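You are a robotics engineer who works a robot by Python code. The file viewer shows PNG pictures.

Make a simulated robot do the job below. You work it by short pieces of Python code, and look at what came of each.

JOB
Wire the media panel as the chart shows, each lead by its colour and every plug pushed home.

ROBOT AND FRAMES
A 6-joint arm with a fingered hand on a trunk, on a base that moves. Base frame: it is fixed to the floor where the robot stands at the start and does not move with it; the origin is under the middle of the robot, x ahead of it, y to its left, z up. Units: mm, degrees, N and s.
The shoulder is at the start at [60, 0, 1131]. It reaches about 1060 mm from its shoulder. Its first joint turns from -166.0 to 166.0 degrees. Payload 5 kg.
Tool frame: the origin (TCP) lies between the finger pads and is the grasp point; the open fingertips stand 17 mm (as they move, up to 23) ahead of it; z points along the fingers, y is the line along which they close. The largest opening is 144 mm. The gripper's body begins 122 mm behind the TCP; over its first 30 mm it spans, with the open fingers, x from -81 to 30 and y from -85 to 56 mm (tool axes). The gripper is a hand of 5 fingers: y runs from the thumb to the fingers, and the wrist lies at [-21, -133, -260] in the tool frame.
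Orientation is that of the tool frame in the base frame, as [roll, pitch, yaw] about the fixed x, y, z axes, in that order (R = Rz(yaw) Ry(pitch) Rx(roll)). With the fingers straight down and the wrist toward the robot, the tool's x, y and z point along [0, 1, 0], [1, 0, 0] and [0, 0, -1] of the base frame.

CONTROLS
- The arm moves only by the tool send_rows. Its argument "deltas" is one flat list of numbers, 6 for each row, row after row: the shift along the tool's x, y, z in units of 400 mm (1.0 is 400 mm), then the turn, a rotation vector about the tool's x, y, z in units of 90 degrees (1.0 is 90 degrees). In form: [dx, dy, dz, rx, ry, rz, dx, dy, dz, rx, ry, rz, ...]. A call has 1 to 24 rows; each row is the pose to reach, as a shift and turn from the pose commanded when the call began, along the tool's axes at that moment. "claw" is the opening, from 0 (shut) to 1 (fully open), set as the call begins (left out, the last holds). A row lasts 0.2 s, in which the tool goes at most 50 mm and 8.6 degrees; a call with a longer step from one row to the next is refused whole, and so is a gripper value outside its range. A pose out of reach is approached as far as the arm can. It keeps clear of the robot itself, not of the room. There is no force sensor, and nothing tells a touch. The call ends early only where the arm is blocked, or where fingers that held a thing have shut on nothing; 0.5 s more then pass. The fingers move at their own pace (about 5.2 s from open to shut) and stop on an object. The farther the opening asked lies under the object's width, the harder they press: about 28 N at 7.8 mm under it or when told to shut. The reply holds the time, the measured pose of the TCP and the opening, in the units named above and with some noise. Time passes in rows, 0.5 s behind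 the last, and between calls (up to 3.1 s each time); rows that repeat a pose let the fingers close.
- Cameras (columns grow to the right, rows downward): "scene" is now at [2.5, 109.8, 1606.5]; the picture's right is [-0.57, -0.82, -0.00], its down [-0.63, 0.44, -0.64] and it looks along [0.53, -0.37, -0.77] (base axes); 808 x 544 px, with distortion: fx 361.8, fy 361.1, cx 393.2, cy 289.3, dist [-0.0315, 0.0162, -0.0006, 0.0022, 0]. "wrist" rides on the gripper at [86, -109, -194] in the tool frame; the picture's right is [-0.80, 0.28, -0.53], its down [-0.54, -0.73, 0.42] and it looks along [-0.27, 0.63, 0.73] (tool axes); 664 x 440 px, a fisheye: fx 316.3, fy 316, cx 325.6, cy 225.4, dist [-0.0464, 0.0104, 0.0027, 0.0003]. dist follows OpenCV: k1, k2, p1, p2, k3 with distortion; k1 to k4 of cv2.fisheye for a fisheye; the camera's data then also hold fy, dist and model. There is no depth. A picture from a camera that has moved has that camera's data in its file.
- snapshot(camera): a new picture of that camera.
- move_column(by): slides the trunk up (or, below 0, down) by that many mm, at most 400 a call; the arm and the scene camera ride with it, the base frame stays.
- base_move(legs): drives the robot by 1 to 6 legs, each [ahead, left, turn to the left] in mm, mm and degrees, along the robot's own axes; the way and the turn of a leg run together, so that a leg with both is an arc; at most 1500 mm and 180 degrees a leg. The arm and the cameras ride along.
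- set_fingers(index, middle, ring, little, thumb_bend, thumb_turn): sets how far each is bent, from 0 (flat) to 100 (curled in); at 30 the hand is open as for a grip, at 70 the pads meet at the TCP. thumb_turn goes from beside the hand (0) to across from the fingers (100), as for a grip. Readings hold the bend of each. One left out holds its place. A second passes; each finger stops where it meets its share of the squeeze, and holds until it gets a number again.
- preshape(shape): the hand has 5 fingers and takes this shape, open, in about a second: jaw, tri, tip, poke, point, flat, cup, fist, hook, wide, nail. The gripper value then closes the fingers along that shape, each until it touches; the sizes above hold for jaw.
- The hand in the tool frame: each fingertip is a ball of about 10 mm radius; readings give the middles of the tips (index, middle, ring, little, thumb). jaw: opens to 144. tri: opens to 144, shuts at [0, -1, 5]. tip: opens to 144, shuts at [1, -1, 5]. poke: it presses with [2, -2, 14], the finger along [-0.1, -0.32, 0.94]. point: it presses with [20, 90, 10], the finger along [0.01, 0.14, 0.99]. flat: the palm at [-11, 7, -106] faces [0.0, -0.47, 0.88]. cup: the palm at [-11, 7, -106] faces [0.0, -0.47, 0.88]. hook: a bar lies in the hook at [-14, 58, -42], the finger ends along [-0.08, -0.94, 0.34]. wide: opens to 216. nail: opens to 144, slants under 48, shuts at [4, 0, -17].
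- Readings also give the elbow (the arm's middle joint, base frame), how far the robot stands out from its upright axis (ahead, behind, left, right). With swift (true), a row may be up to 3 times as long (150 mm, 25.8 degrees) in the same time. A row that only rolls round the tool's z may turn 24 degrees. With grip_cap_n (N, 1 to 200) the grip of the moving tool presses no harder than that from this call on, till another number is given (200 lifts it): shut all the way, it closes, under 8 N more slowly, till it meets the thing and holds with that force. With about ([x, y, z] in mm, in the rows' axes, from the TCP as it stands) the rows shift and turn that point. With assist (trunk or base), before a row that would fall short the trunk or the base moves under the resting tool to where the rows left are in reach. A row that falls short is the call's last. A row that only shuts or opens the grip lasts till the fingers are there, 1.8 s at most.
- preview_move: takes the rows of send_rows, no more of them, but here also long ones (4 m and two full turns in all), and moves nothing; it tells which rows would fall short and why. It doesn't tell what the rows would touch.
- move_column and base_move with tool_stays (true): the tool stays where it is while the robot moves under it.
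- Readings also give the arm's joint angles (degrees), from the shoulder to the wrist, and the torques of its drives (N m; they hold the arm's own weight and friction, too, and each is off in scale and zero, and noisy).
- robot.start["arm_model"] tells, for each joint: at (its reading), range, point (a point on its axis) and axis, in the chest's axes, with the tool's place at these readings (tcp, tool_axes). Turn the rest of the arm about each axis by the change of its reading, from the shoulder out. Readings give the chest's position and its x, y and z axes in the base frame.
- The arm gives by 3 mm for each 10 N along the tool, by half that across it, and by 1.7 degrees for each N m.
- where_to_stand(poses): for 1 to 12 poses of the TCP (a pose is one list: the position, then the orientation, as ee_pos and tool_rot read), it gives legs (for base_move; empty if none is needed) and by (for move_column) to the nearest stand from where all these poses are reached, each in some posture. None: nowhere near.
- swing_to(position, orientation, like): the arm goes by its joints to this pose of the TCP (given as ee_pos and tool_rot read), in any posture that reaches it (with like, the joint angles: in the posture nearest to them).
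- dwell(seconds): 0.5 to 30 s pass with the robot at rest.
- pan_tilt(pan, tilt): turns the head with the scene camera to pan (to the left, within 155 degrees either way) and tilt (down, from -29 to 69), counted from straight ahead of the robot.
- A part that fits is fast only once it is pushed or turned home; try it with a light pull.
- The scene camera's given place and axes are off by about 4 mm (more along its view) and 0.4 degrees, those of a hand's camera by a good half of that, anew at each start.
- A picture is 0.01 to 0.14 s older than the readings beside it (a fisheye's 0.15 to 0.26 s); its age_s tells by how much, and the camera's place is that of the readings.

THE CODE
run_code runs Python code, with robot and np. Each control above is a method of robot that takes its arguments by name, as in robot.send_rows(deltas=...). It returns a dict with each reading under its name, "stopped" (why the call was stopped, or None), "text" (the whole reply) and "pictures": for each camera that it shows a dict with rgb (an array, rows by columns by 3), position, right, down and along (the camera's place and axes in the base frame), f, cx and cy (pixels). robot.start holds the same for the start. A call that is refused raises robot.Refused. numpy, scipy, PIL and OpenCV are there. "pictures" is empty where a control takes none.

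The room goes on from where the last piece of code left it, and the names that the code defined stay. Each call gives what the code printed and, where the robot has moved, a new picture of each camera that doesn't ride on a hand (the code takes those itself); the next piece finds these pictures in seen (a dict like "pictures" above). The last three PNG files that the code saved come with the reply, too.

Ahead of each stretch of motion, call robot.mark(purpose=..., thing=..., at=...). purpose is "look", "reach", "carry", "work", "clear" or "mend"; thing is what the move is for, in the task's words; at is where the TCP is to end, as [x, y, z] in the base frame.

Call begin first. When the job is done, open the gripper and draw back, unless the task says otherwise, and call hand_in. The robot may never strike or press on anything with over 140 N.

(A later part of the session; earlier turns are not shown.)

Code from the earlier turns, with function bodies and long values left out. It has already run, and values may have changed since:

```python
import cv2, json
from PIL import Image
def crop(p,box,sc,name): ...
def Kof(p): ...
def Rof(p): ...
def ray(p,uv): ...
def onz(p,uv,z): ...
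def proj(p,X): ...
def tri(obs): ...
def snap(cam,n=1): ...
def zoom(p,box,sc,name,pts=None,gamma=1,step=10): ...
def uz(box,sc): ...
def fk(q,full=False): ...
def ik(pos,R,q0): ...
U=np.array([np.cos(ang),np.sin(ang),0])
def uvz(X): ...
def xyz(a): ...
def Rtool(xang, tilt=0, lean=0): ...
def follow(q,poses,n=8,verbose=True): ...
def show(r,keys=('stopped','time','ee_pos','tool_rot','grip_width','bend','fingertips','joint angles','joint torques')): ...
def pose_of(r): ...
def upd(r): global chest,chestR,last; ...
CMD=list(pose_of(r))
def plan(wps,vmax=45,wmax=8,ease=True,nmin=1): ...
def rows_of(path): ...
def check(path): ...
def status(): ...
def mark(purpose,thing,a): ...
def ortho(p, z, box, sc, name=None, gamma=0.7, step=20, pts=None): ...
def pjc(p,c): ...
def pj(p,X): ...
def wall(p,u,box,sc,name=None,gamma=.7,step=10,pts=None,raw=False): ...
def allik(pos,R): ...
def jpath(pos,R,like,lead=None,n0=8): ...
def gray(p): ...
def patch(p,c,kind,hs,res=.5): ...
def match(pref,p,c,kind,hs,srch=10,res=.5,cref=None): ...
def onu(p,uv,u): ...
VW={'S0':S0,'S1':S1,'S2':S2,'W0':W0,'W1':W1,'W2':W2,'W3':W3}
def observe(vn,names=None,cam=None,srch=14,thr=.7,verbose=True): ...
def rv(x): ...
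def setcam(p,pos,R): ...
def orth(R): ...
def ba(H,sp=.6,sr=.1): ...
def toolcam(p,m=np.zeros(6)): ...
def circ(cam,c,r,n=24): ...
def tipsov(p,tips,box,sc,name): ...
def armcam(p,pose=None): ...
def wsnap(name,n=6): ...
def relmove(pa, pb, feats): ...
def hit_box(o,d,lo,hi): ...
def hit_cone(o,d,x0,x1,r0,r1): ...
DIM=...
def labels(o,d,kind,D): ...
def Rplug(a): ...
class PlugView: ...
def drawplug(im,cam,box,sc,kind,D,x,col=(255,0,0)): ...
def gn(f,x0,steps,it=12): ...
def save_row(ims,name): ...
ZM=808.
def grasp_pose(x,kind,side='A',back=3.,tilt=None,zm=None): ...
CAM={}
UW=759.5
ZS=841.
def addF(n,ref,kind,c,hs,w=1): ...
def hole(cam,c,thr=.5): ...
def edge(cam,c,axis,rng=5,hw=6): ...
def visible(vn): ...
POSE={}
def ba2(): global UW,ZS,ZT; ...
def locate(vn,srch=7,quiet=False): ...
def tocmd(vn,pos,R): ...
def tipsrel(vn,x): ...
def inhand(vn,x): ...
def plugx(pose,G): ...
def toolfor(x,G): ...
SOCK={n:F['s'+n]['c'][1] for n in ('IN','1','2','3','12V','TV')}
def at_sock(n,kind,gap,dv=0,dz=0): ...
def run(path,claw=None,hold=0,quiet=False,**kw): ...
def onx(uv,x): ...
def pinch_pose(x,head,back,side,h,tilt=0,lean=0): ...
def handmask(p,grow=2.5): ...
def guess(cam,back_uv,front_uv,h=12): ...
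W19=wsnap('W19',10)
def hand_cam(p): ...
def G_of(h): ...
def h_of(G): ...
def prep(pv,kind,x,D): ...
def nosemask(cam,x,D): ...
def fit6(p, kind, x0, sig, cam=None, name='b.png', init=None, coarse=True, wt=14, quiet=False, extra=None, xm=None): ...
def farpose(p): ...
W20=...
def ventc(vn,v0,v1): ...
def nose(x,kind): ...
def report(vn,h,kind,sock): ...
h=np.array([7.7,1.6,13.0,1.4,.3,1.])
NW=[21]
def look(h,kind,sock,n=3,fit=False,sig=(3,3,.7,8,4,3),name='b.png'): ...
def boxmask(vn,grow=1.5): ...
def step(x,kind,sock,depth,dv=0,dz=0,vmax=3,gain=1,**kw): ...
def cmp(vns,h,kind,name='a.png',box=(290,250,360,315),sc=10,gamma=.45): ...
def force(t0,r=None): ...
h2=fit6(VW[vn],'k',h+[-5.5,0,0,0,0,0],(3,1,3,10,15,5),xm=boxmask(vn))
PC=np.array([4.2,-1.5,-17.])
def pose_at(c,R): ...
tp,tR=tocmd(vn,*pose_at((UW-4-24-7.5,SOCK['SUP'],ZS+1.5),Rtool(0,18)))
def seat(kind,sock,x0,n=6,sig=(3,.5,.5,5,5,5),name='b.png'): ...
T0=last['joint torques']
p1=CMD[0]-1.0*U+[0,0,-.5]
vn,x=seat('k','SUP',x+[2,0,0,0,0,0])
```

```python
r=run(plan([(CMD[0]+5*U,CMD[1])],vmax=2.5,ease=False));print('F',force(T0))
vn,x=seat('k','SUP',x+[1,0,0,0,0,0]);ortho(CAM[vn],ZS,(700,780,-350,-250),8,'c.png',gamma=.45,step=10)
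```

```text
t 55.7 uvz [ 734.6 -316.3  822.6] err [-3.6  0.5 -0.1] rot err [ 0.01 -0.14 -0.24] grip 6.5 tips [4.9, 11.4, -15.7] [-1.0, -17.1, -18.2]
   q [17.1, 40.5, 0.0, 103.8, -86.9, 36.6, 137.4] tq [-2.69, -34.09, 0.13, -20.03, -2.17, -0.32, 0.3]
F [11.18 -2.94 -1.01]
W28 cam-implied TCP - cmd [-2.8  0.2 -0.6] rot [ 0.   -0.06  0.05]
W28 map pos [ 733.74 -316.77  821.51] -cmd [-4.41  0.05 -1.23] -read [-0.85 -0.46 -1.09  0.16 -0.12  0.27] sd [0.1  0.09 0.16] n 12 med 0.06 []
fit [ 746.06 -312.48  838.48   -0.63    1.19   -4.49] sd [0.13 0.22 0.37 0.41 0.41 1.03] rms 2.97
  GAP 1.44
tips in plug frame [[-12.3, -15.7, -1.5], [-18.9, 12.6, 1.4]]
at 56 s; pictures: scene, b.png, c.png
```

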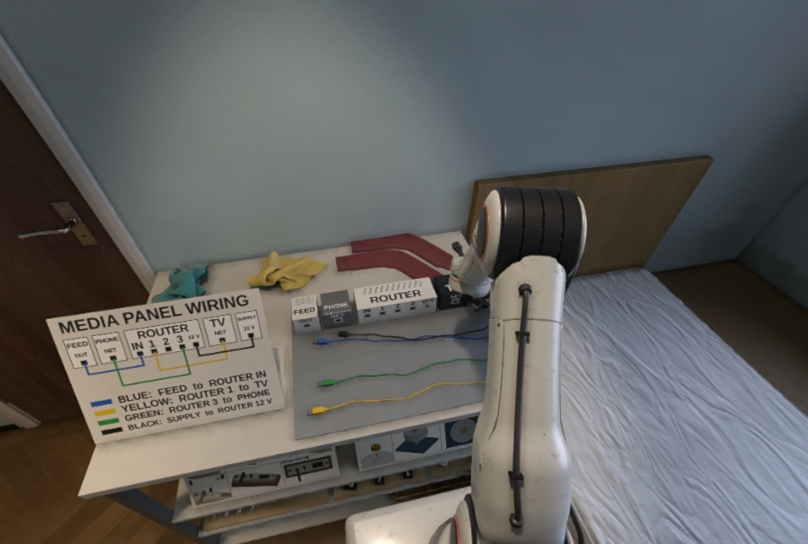

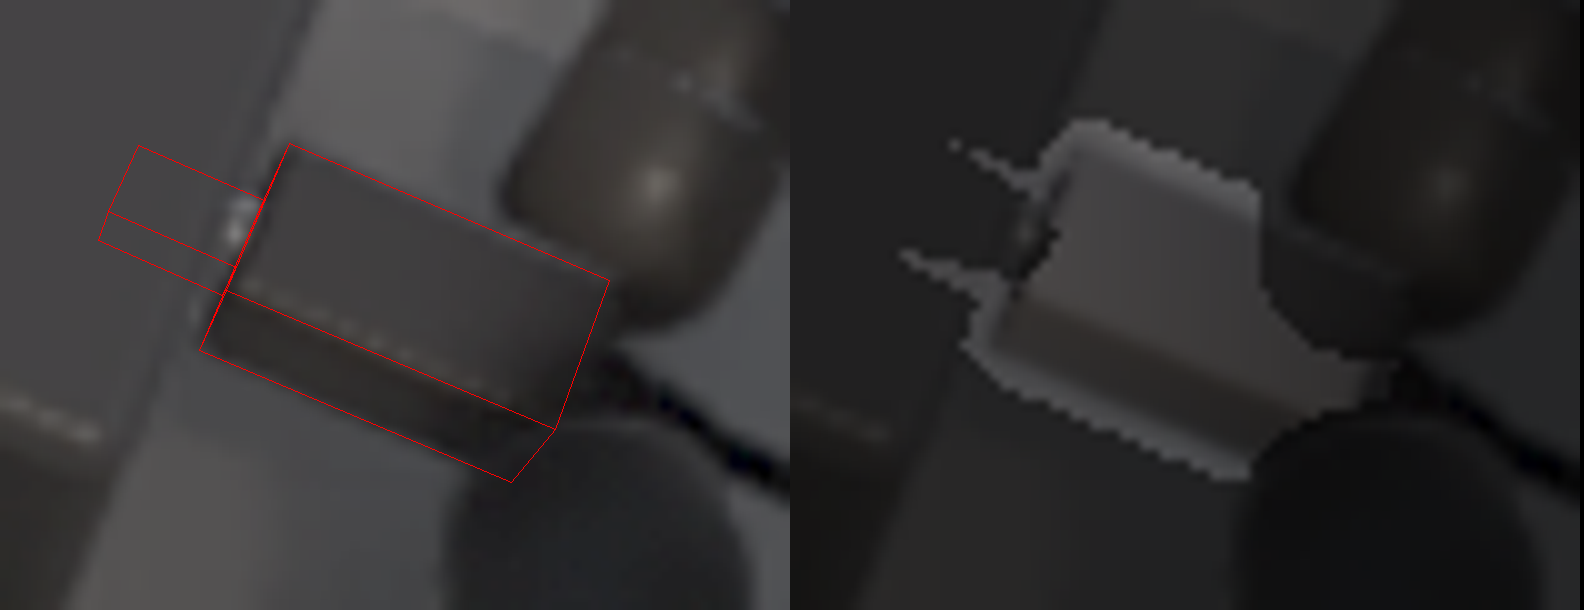

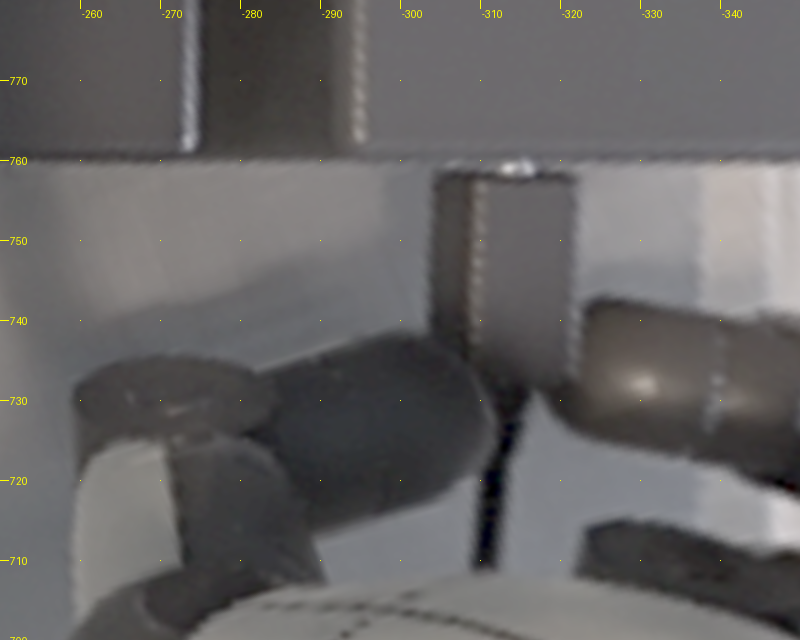

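```python
r=run(plan([(CMD[0]-10.5*U+[0,0,1.],CMD[1])],vmax=3.6,ease=False));print('F',force(T0))
r=run([(CMD[0],CMD[1])],claw=0,grip_cap_n=200,hold=1);print('F',force(T0))
vn,x=seat('k','SUP',x);a=ortho(CAM[vn],ZS,(700,780,-350,-270),8,gamma=.45,step=10)
r=run(plan([(CMD[0]+10*U,CMD[1])],vmax=2.5,ease=False));print('F',force(T0))
vn,x=seat('k','SUP',x);b=ortho(CAM[vn],ZS,(700,780,-350,-270),8,gamma=.45,step=10);save_row([np.array(a),np.array(b)],'c.png')
```

```text
t 56.8 uvz [ 728.5 -315.5  822.7] err [ 0.8  1.3 -1. ] rot err [ 0.11 -0.14 -0.01] grip 4.2 tips [5.4, 10.9, -16.1] [3.3, -14.8, -18.2]
   q [17.1, 39.6, 0.0, 105.3, -87.8, 36.4, 138.6] tq [-1.33, -31.45, 0.17, -15.13, -1.35, 0.98, -0.09]
F [ 1.52 -0.7   0.  ]
t 57.9 uvz [ 728.4 -315.1  822. ] err [ 0.8  1.8 -1.7] rot err [ 0.11 -0.04 -0.41] grip 2.8 tips [5.2, 9.8, -15.7] [3.2, -13.4, -19.0]
   q [17.2, 39.6, 0.0, 105.3, -87.6, 36.5, 138.4] tq [-2.44, -31.68, -0.27, -15.22, -1.41, 0.45, -0.14]
F [ 2.5   0.84 -0.22]
W29 cam-implied TCP - cmd [ 0.7  1.1 -2.6] rot [ 0.05  0.15 -0.06]
W29 map pos [ 727.07 -315.7   822.38] -cmd [-0.58  1.12 -1.35] -read [-1.36 -0.64  0.38  0.07 -0.16  0.34] sd [0.09 0.09 0.17] n 12 med 0.06 ['rB']
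fit [ 746.56 -313.26  839.08    1.7     2.01   -3.69] sd [0.14 0.19 0.32 0.5  0.58 0.84] rms 2.13
  GAP 0.94
tips in plug frame [[-19.7, -11.6, -0.2], [-21.7, 11.4, 3.9]]
t 58.9 uvz [ 729.  -318.5  823.3] err [-8.7 -1.7 -0.4] rot err [ 0.2  -0.15 -0.78] grip 2.1 tips [5.4, 9.2, -17.0] [1.0, -12.5, -18.5]
   q [17.2, 40.2, 0.0, 104.4, -86.9, 36.7, 138.0] tq [-8.11, -35.96, 0.24, -24.94, -2.65, -3.01, 0.31]
F [22.24  0.96 -2.75]
W30 cam-implied TCP - cmd [-6.6 -1.4 -0.8] rot [ 0.23 -0.15 -0.54]
W30 map pos [ 728.27 -317.95  822.21] -cmd [-9.38 -1.13 -1.53] -read [-0.72  0.53 -1.09  0.   -0.14  0.21] sd [0.11 0.08 0.18] n 11 med 0.04 []
fit [ 746.04 -314.22  839.6     5.86    1.05   -4.53] sd [0.12 0.22 0.38 0.73 1.12 0.79] rms 2.28
  GAP 1.46
tips in plug frame [[-19.2, -11.0, -0.1], [-21.2, 11.0, 1.8]]
at 59 s; pictures: scene, b.png, c.png
```

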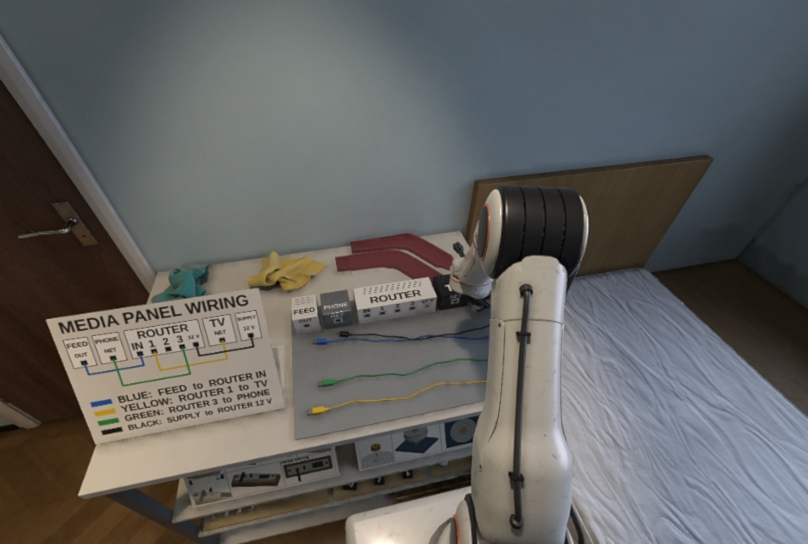

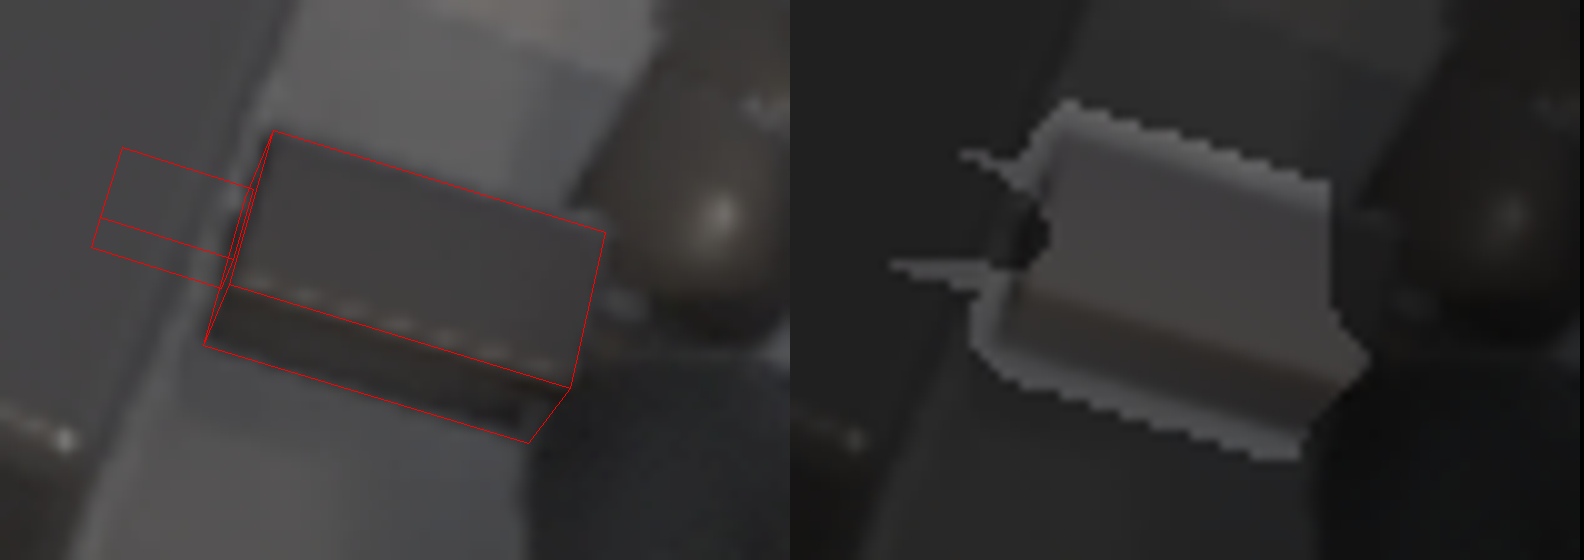

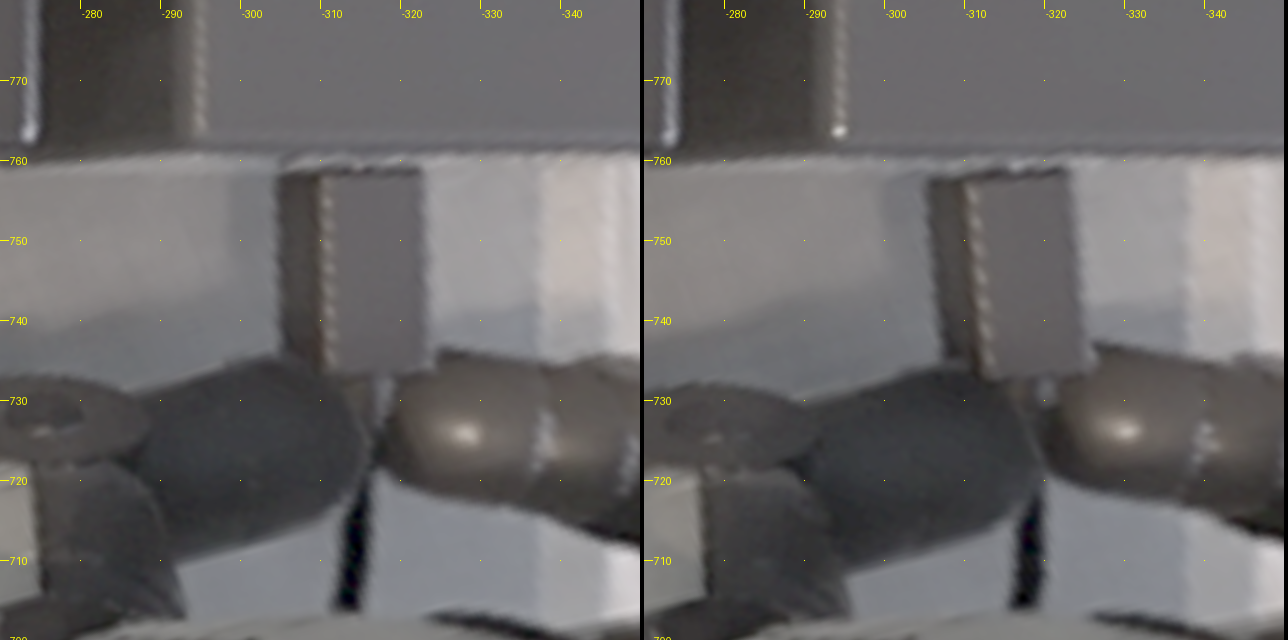

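```python
mark('work','black plug in SUPPLY 12 V',CMD[0]-12.3*U)
r=run(plan([(CMD[0]-12.3*U,CMD[1])],vmax=4.2,ease=False));print('F',force(T0))
vn,x=seat('k','SUP',at_sock('SUP','k',-8.5));ortho(CAM[vn],ZS,(700,780,-350,-270),8,'c.png',gamma=.45,step=10)
```

```text
t 59.8 uvz [ 727.  -315.8  824.1] err [1.6 1.  0.4] rot err [ 0.11 -0.14 -0.31] grip 1.5 tips [5.0, 9.0, -16.7] [2.2, -11.9, -19.6]
   q [17.2, 39.4, 0.0, 105.6, -87.8, 36.4, 138.8] tq [-2.83, -30.75, 0.06, -13.54, -1.16, 0.77, -0.24]
F [-0.77  2.8   0.62]
W31 cam-implied TCP - cmd [3.4 2.  0.4] rot [-0.   -0.08 -0.21]
W31 map pos [ 727.11 -315.5   823.51] -cmd [ 1.76  1.32 -0.23] -read [ 0.12  0.28 -0.59  0.1  -0.34  0.08] sd [0.1  0.09 0.18] n 12 med 0.05 ['rB']
fit [ 746.48 -313.76  839.04    3.43    1.26   -3.31] sd [0.11 0.12 0.25 0.52 0.44 0.86] rms 2.06
  GAP 1.02
tips in plug frame [[-20.4, -9.6, 1.8], [-22.5, 11.3, 4.9]]
at 60 s; pictures: scene, b.png, c.png
```

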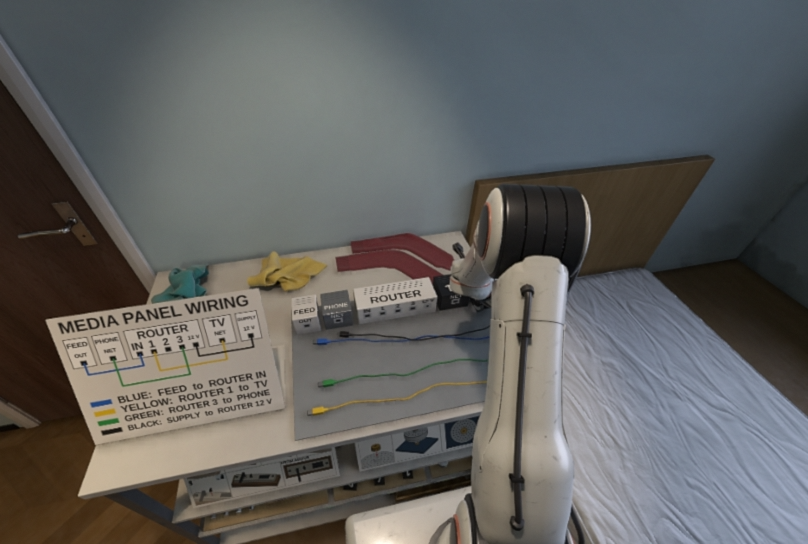

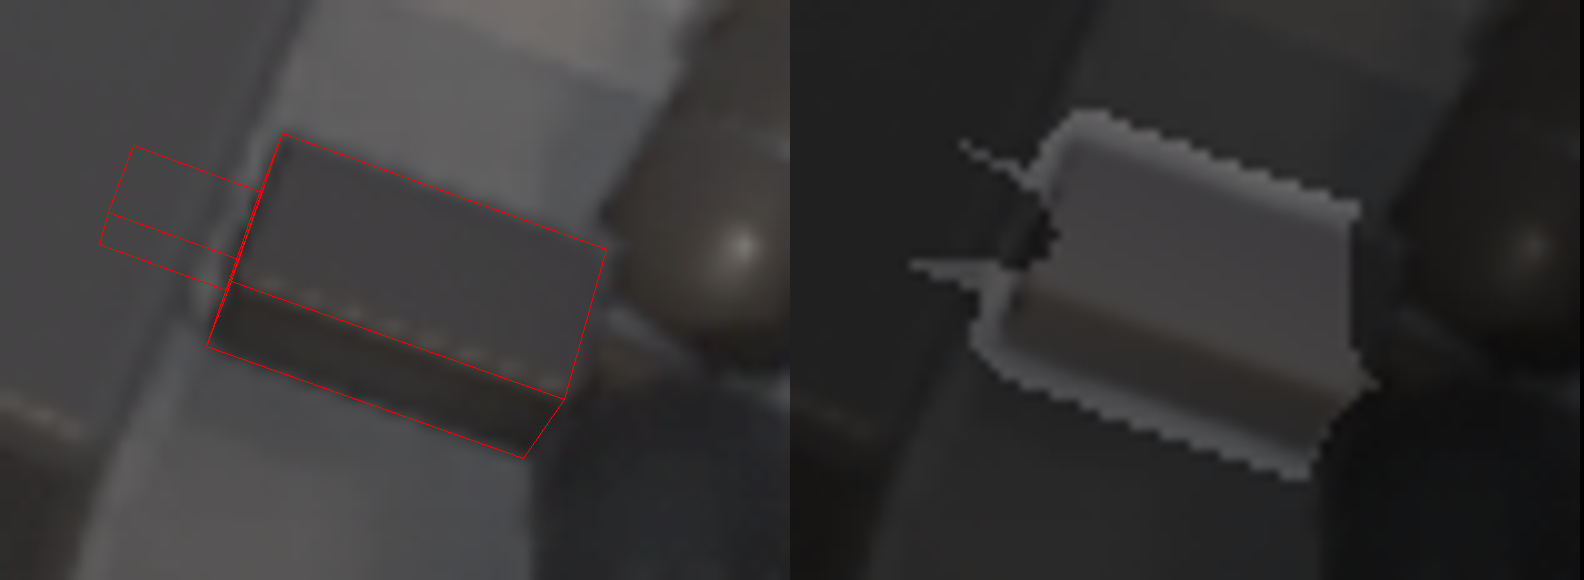

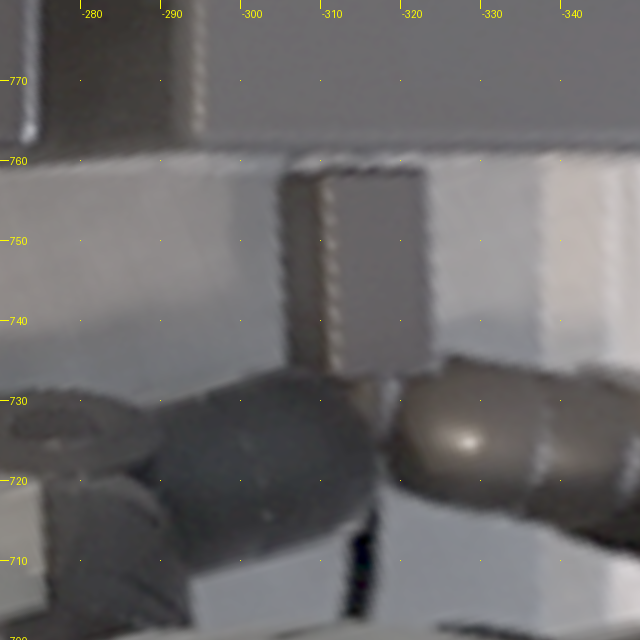

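```python
SOFF=np.array([3.53,-3.9,-.66,.12,.07,-.29])
def scene(name='a.png',z=812,box=(440,790,-380,300),sc=2,n=6):
    p=snap('scene',n);c=setcam(p,p['position']+xyz(SOFF[:3]),rv(xyz(SOFF[3:]))@orth(Rof(p)))
    ortho(c,z,box,sc,name);return c
SC=scene()
crop(VW[vn],(0,0,664,440),2,'b.png')
```

```text
at 60 s; pictures: a.png, b.png
```

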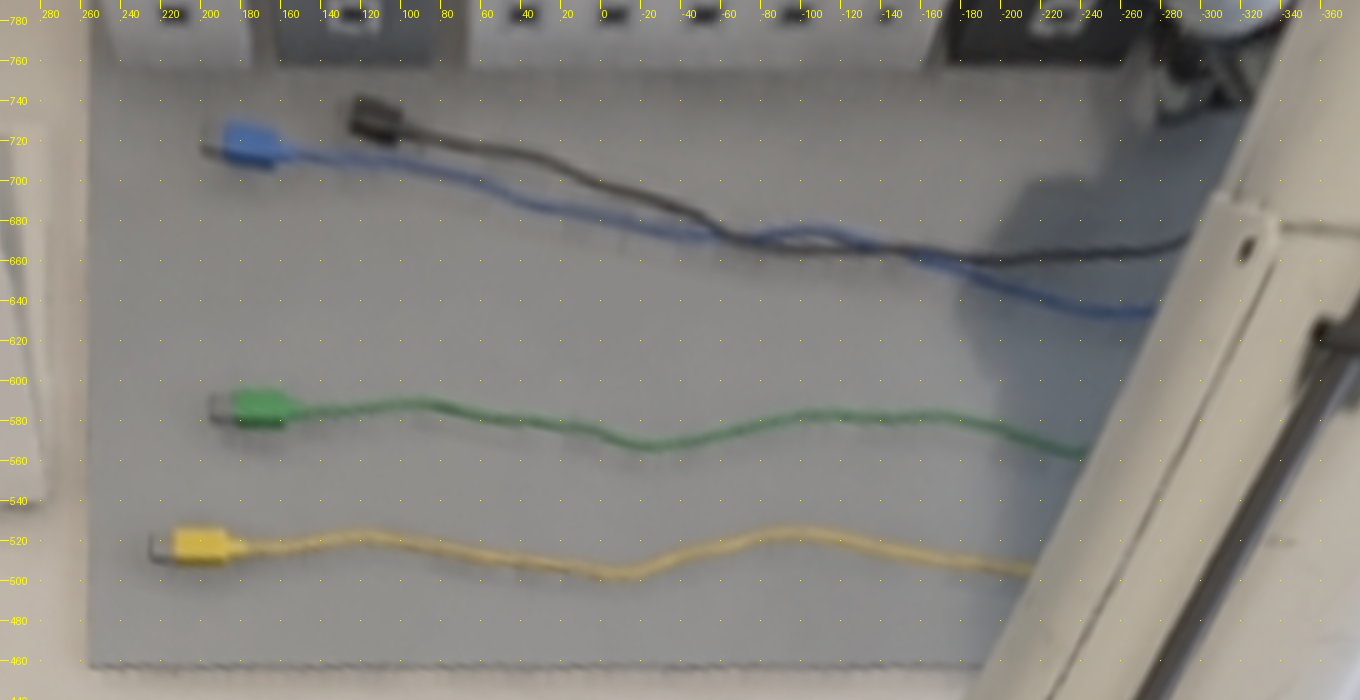

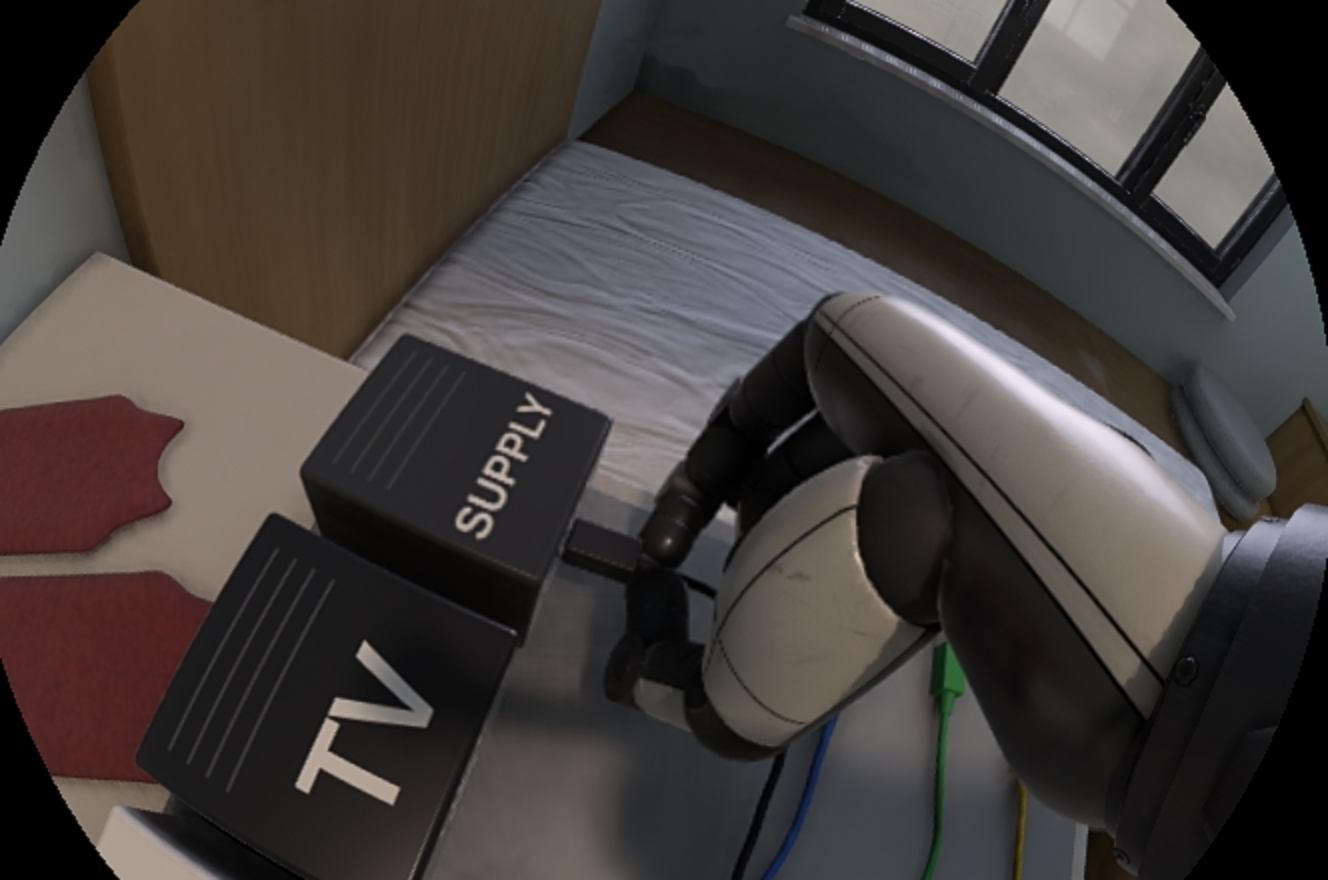

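```python
D=dict(DIM['rj']);D.update(bl=11,br=4.2)
vs=['W7','W12','W19','W13']
xb=guess(CAM['W19'],(315.5,231),(298,213));print(xb)
xs=[xb.copy() for v in vs];keys=['L','W','H','nl','nw','nh','br']
for rep in range(3):
    pvs=[]
    for v,x_ in zip(vs,xs):
        m=handmask(VW[v]) if v!='W7' else np.array([[cv2.pointPolygonTest(np.array([(308,270),(340,215),(405,150),(664,260),(490,440),(296,345)],np.float32),(float(a),float(b)),False)>0 if 250<a<400 and 180<b<320 else False for a in range(664)] for b in range(440)])
        pvs.append(prep(PlugView(CAM[v],'rj',D,x_,m,band=4 if rep==0 else 3,sig=1.2 if rep==0 else .7),0,0,0))
    ks=keys if rep else []
    def un(y):
        D2=dict(D);D2.update(zip(ks,y[9:]));return [np.array([y[2*i],y[2*i+1],ZM+D2['H']/2,y[8],0,0]) for i in range(4)],D2
    def f(y):
        xs_,D2=un(y);return np.concatenate([pv.res(x_,D2) for pv,x_ in zip(pvs,xs_)])
    y,r_,sd=gn(f,np.r_[np.concatenate([x_[:2] for x_ in xs]),xs[0][3],[D[k] for k in ks]],[.25]*8+[.8]+[.3]*len(ks),it=8);xs,D=un(y);print(y,r_.std())
Image.fromarray(np.concatenate([np.pad(a,((0,0),(0,1300-a.shape[1]),(0,0))) for a in [pv.pic(x_,D,7,gamma=.8) for pv,x_ in zip(pvs[:3],xs)]])).save('a.png')
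```

```text
[ 626.75 -321.18  814.    -97.82    0.      0.  ]
[ 624.88 -322.3   623.36 -319.33  626.99 -320.8   626.04 -313.17 -105.9 ] 1.7271081184430845
[ 623.81 -322.74  622.68 -318.69  625.55 -320.8   625.3  -314.16 -105.73   24.75   13.04    9.82   13.12   12.12    7.68    4.19] 1.4626446414668566
[ 623.71 -322.74  622.7  -318.39  625.39 -320.86  625.22 -314.18 -105.62   24.71   13.07    9.66   13.03   12.16    7.6     4.09] 1.4623405920666592
at 60 s; pictures: a.png
```

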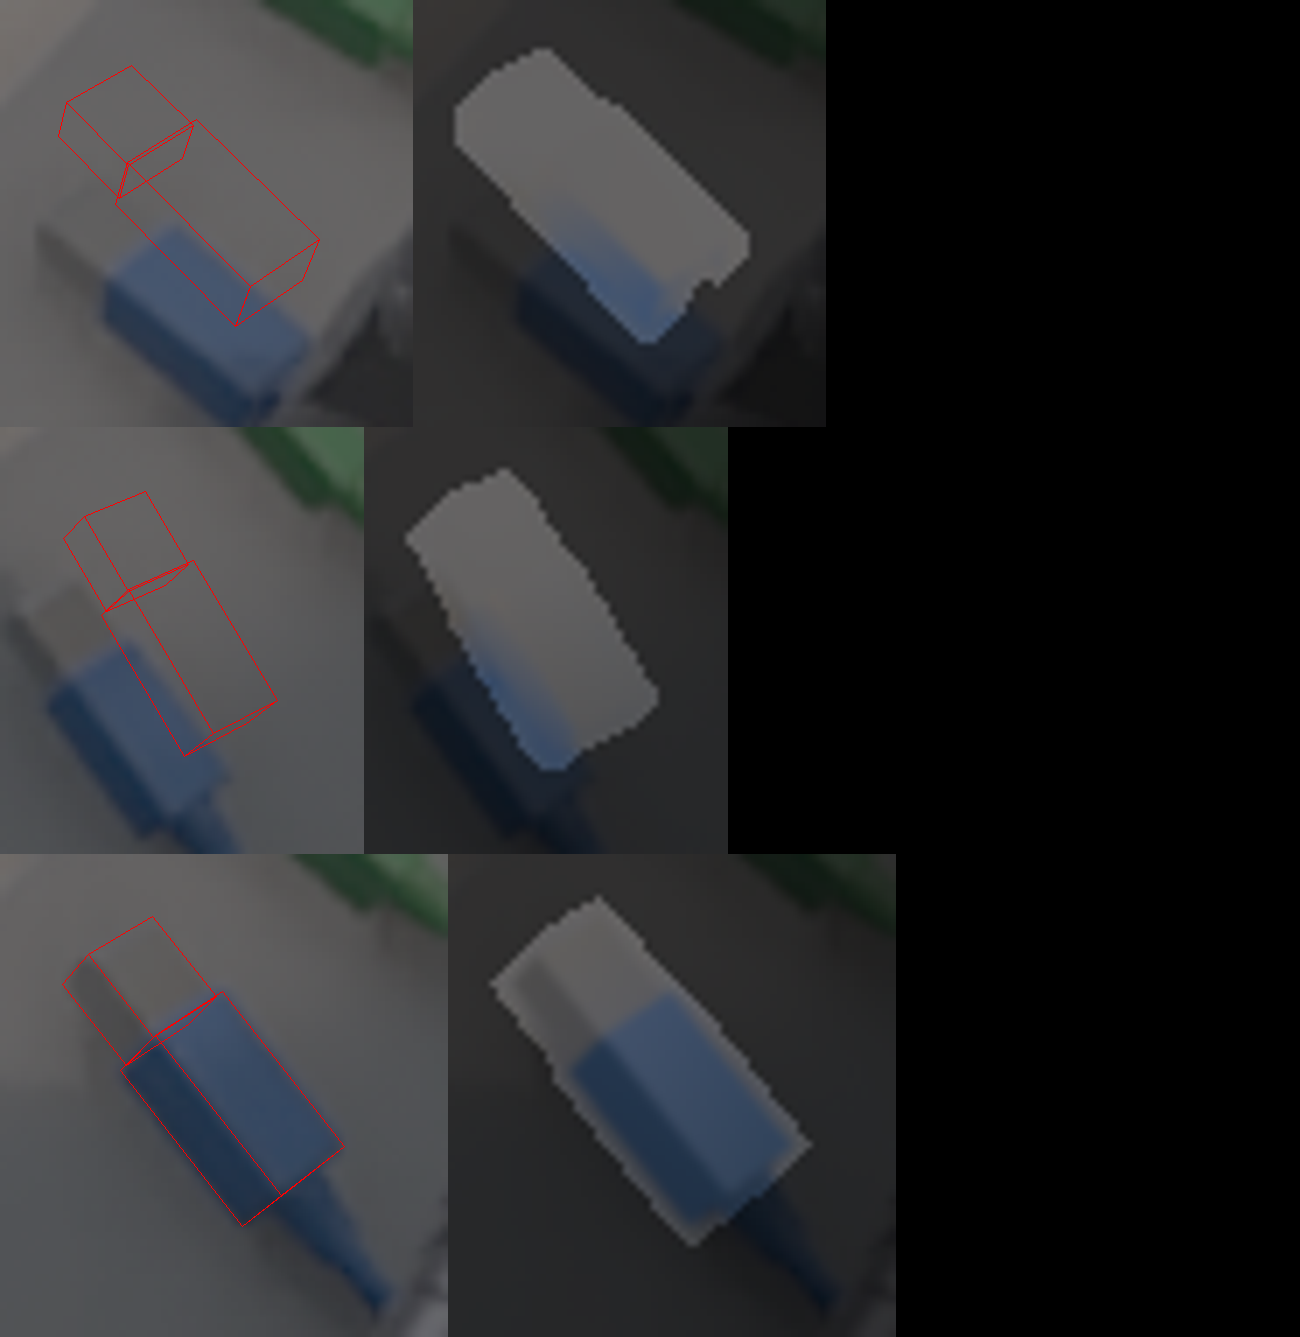

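```python
D.update(L=25,W=13.5,H=10.5)
vs=['W7','W12','W19','W12','W19','W20']
xs=[guess(CAM['W12'],(294.5,263),(281,245.5),10)]*2+[xs[2]]+[guess(CAM['W12'],(317.5,217),(303.5,202),10)]*2+[guess(CAM['W20'],(454,392),(456,370),10)]
keys=['L','W','H','nl','nw','nh']
m7=np.zeros((440,664),np.uint8);cv2.fillPoly(m7,[np.array([(308,270),(338,215),(405,150),(664,260),(490,440),(296,345)])],1)
for rep in range(3):
    pvs=[prep(PlugView(CAM[v],'rj',D,x_,handmask(VW[v]) if v!='W7' else m7>0,band=5 if rep==0 else 3,sig=1.3 if rep==0 else .7),0,0,0) for v,x_ in zip(vs,xs)]
    for i,pv in enumerate(pvs):
        ks=keys if rep==2 else []
        def un(y):
            D2=dict(D);D2.update(zip(ks,y[3:]));return np.array([y[0],y[1],ZM+D2['H']/2,y[2],0,0]),D2
        y,r_,sd=gn(lambda y:pv.res(*un(y)),list(xs[i][[0,1,3]])+[D[k] for k in ks],[.3,.3,1]+[.3]*len(ks));xs[i]=un(y)[0]
        if rep==2: print(vs[i],y,r_.std().round(2))
ims=[pv.pic(x_,D,5,gamma=.8) for pv,x_ in zip(pvs,xs)]
save_row([np.concatenate([np.pad(a,((0,0),(0,700-a.shape[1]),(0,0))) for a in ims[i:i+3]]) for i in(0,3)],'a.png')
```

```text
code23:39: RuntimeWarning: Mean of empty slice.
  s.m=m;yy,xx=np.nonzero(m);s.xy=np.c_[xx-xx.mean(),yy-yy.mean()]/20
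numpy/_core/_methods.py:144: RuntimeWarning: invalid value encountered in scalar divide
  ret = ret.dtype.type(ret / rcount)
Traceback (most recent call last):
  File "code59", line 13, in <module>
    y,r_,sd=gn(lambda y:pv.res(*un(y)),list(xs[i][[0,1,3]])+[D[k] for k in ks],[.3,.3,1]+[.3]*len(ks));xs[i]=un(y)[0]
            ~~^^^^^^^^^^^^^^^^^^^^^^^^^^^^^^^^^^^^^^^^^^^^^^^^^^^^^^^^^^^^^^^^^^^^^^^^^^^^^^^^^^^^^^^^
  File "code23", line 70, in gn
    x=np.array(x0,float);steps=np.array(steps,float);r=f(x);lam=1e-3
                                                       ~^^^
  File "code59", line 13, in <lambda>
    y,r_,sd=gn(lambda y:pv.res(*un(y)),list(xs[i][[0,1,3]])+[D[k] for k in ks],[.3,.3,1]+[.3]*len(ks));xs[i]=un(y)[0]
                        ~~~~~~^^^^^^^^
  File "code23", line 53, in res
    lam=np.r_[np.full(NF,1e-3),np.full(14,.3),np.full(s.G.shape[1],.05)]
                                                      ~~~~~~~~~^^^
IndexError: tuple index out of range
at 60 s; pictures: none, as the robot has not moved
```

```python
for rep in range(3):
    pvs=[prep(PlugView(CAM[v],'rj',D,x_,None if v=='W20' else handmask(VW[v]) if v!='W7' else m7>0,band=5 if rep==0 else 3,sig=1.3 if rep==0 else .7),0,0,0) for v,x_ in zip(vs,xs)]
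    for i,pv in enumerate(pvs):
        ks=keys if rep==2 else []
        def un(y):
            D2=dict(D);D2.update(zip(ks,y[3:]));return np.array([y[0],y[1],ZM+D2['H']/2,y[2],0,0]),D2
        y,r_,sd=gn(lambda y:pv.res(*un(y)),list(xs[i][[0,1,3]])+[D[k] for k in ks],[.3,.3,1]+[.3]*len(ks));xs[i]=un(y)[0]
        if rep==2: print(vs[i],y,r_.std().round(2))
ims=[pv.pic(x_,D,5,gamma=.8) for pv,x_ in zip(pvs,xs)]
save_row([np.concatenate([np.pad(a,((0,0),(0,700-a.shape[1]),(0,0))) for a in ims[i:i+3]]) for i in(0,3)],'a.png')
zoom(W19,(335,195,425,310),9,'b.png',gamma=.45)
```

```text
W7 [ 639.94 -314.95  -98.75   24.09   12.88   10.31   12.73   11.68    7.65] 1.3
W12 [ 640.23 -315.47  -99.5    24.28   12.61   10.18   12.16   11.89    7.78] 1.49
W19 [ 625.61 -320.87 -105.62   24.73   13.05   10.01   13.03   12.13    7.7 ] 1.43
W12 [ 574.62 -332.26  -91.78   24.54   12.34    9.75   13.82   11.49    7.56] 1.64
W19 [ 572.68 -332.03  -91.87   25.01   13.1     9.99   12.23   12.6     7.95] 1.57
W20 [ 521.76 -300.18  -90.85   24.73   12.23   11.07   12.18   10.92    7.54] 2.42
at 60 s; pictures: a.png, b.png
```

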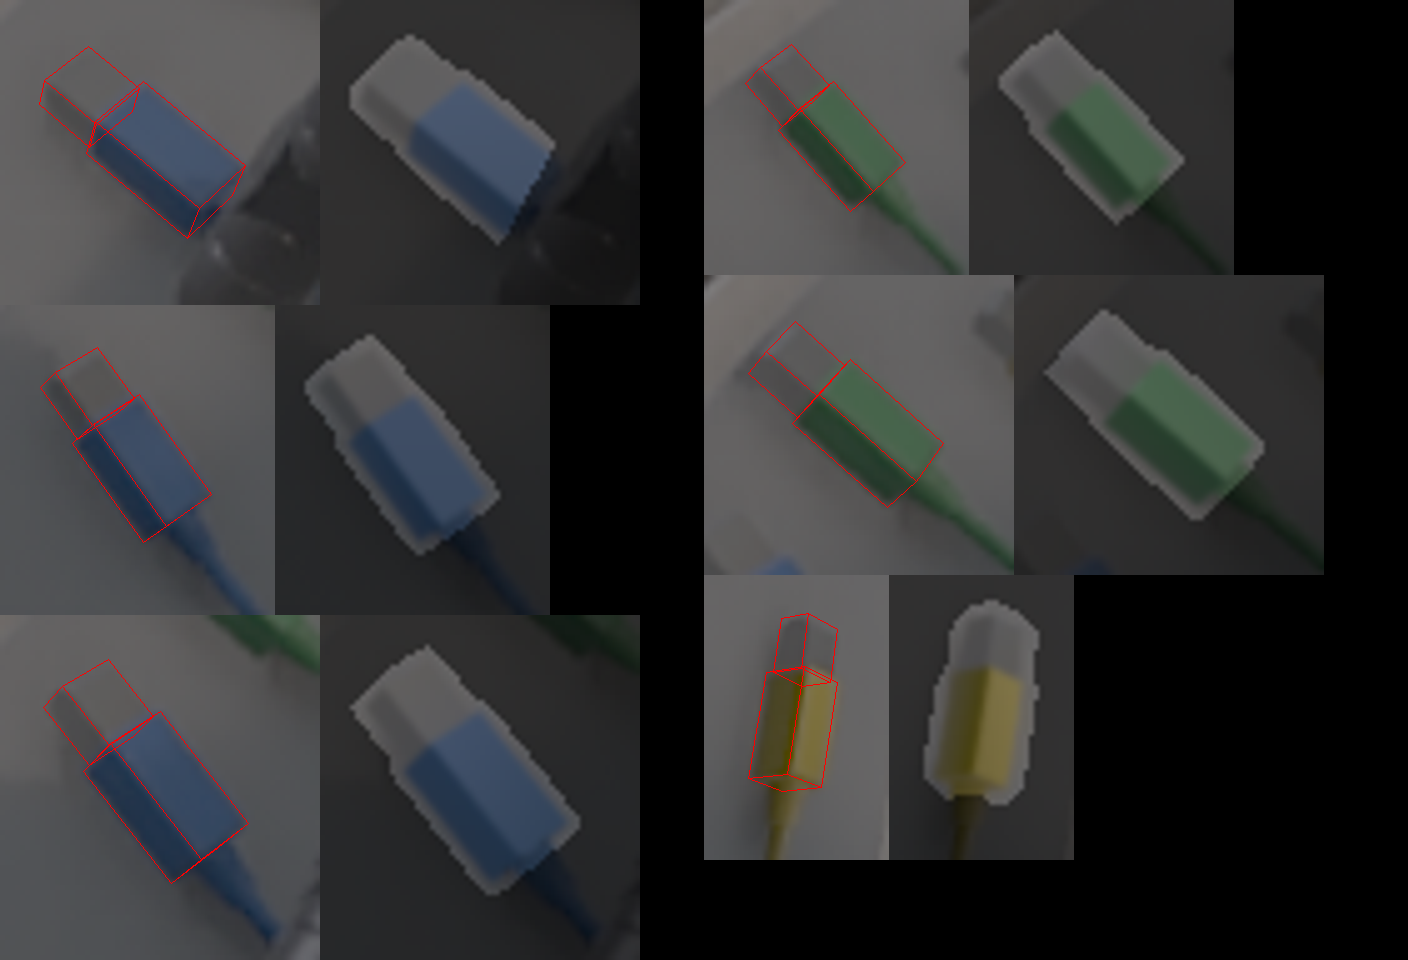

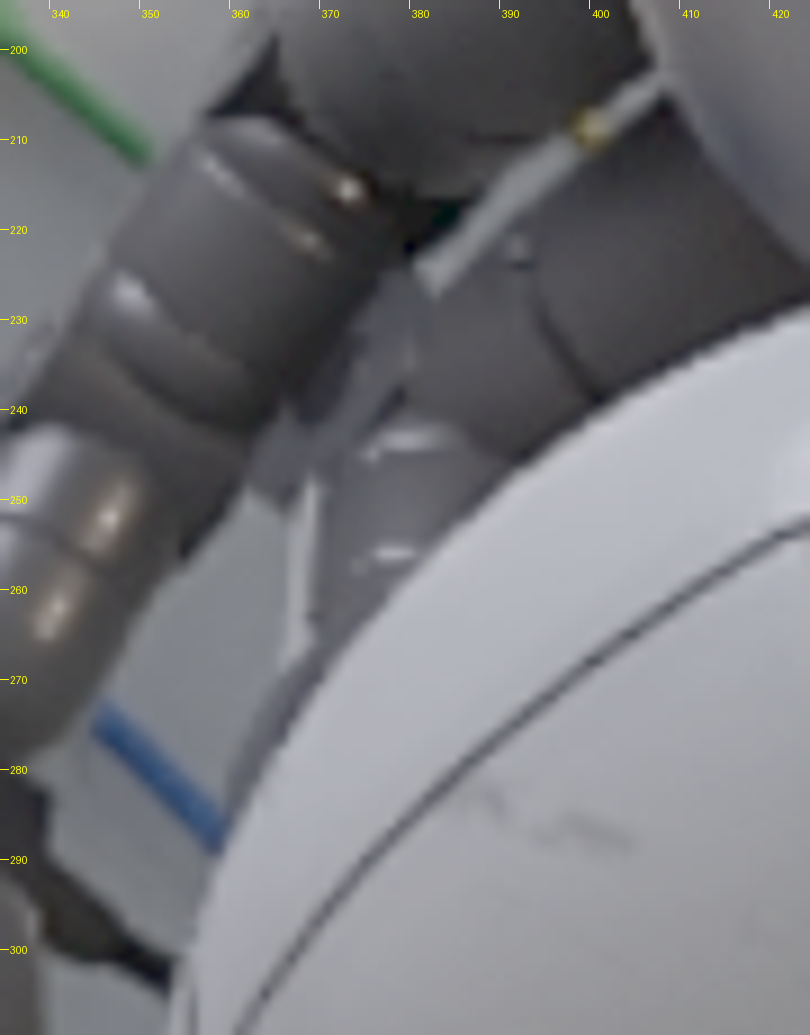

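```python
DIM['rj'].update(L=24.3,W=13.,H=10.,nl=12.5,nw=11.7,nh=7.8,bl=11,br=4.1)
PC=np.array([3.8,-.3,-17.2])
mark('clear','black plug in SUPPLY 12 V',CMD[0]+[0,0,25])
r=run([(CMD[0]+1.5*U,CMD[1])]*3+plan([(CMD[0]+[0,0,25]-4*U,CMD[1])],vmax=9,ease=False),claw=22/144)
vn,x=seat('k','SUP',at_sock('SUP','k',-8.5),n=3)
g,Rg=pose_at((707,13,ZM+30),Rtool(25,5))
path=plan([pose_at((712,-250,895),Rtool(3,15)),pose_at((707,-20,880),Rtool(22,6)),(g,Rg)],vmax=42)
if check(path)<1:
    mark('reach','black lead',g);r=run(path)
    NW[0]+=1;vn='W%d'%NW[0];wsnap(vn,4);locate(vn);crop(VW[vn],(0,0,664,440),2,'a.png')
    tp_=[uvz(POSE[vn][0]+POSE[vn][1]@VW[vn]['tips'][t]) for t in(0,4)];print(tp_)
    ortho(CAM[vn],810,(620,780,-120,140),5,'c.png',gamma=.5,pts=tp_)
```

```text
t 61.5 uvz [ 723.8 -315.2  847.7] err [ 2.5  1.6 -1. ] rot err [ 0.2  -0.05 -0.18] grip 23.0 tips [2.7, 21.5, -14.8] [3.9, -22.2, -18.0]
   q [17.3, 36.2, 0.0, 106.6, -84.5, 36.9, 134.2] tq [-1.68, -30.6, 0.35, -13.5, -1.41, 0.84, -0.1]
W32 cam-implied TCP - cmd [ 4.4  1.  -0.9] rot [ 0.04 -0.01  0.02]
W32 map pos [ 722.54 -314.5   846.71] -cmd [ 1.19  2.32 -2.03] -read [-1.28  0.69 -0.99 -0.1  -0.2   0.23] sd [0.08 0.08 0.21] n 12 med 0.05 []
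fit [ 745.5  -313.65  838.65    0.02   -3.82   -2.91] sd [0.16 0.18 0.28 0.48 0.72 0.99] rms 2.21
  GAP 2.00
tips in plug frame [[-26.5, -23.3, 20.2], [-26.3, 20.1, 25.7]]
rows 10 end q [-16.  35.   0. 111. -75.  48. 121.] err 0.0 max dq 4.9 min q6 37
t 64.8 uvz [705.4  15.1 818.8] err [ 0.3  3.3 -1.7] rot err [-0.13  0.05 -0.11] grip 23.0 tips [2.7, 21.5, -14.8] [3.9, -22.2, -18.0]
   q [-16.5, 35.7, 0.0, 110.3, -74.4, 48.6, 121.1] tq [-0.99, -29.11, 0.34, -12.63, -1.54, 0.92, -0.03]
W33 cam-implied TCP - cmd [ 0.1  3.  -2.5] rot [-0.1   0.26  0.12]
W33 map pos [705.66  13.55 818.9 ] -cmd [ 0.6   1.79 -1.63] -read [ 0.29 -1.56  0.1  -0.08  0.11  0.3 ] sd [0.28 0.58 0.59] n 11 med 0.07 ['rvl']
[array([716.12,  -5.25, 833.92]), array([698.35,  34.69, 837.11])]
at 65 s; pictures: scene, b.png, a.png, c.png
```

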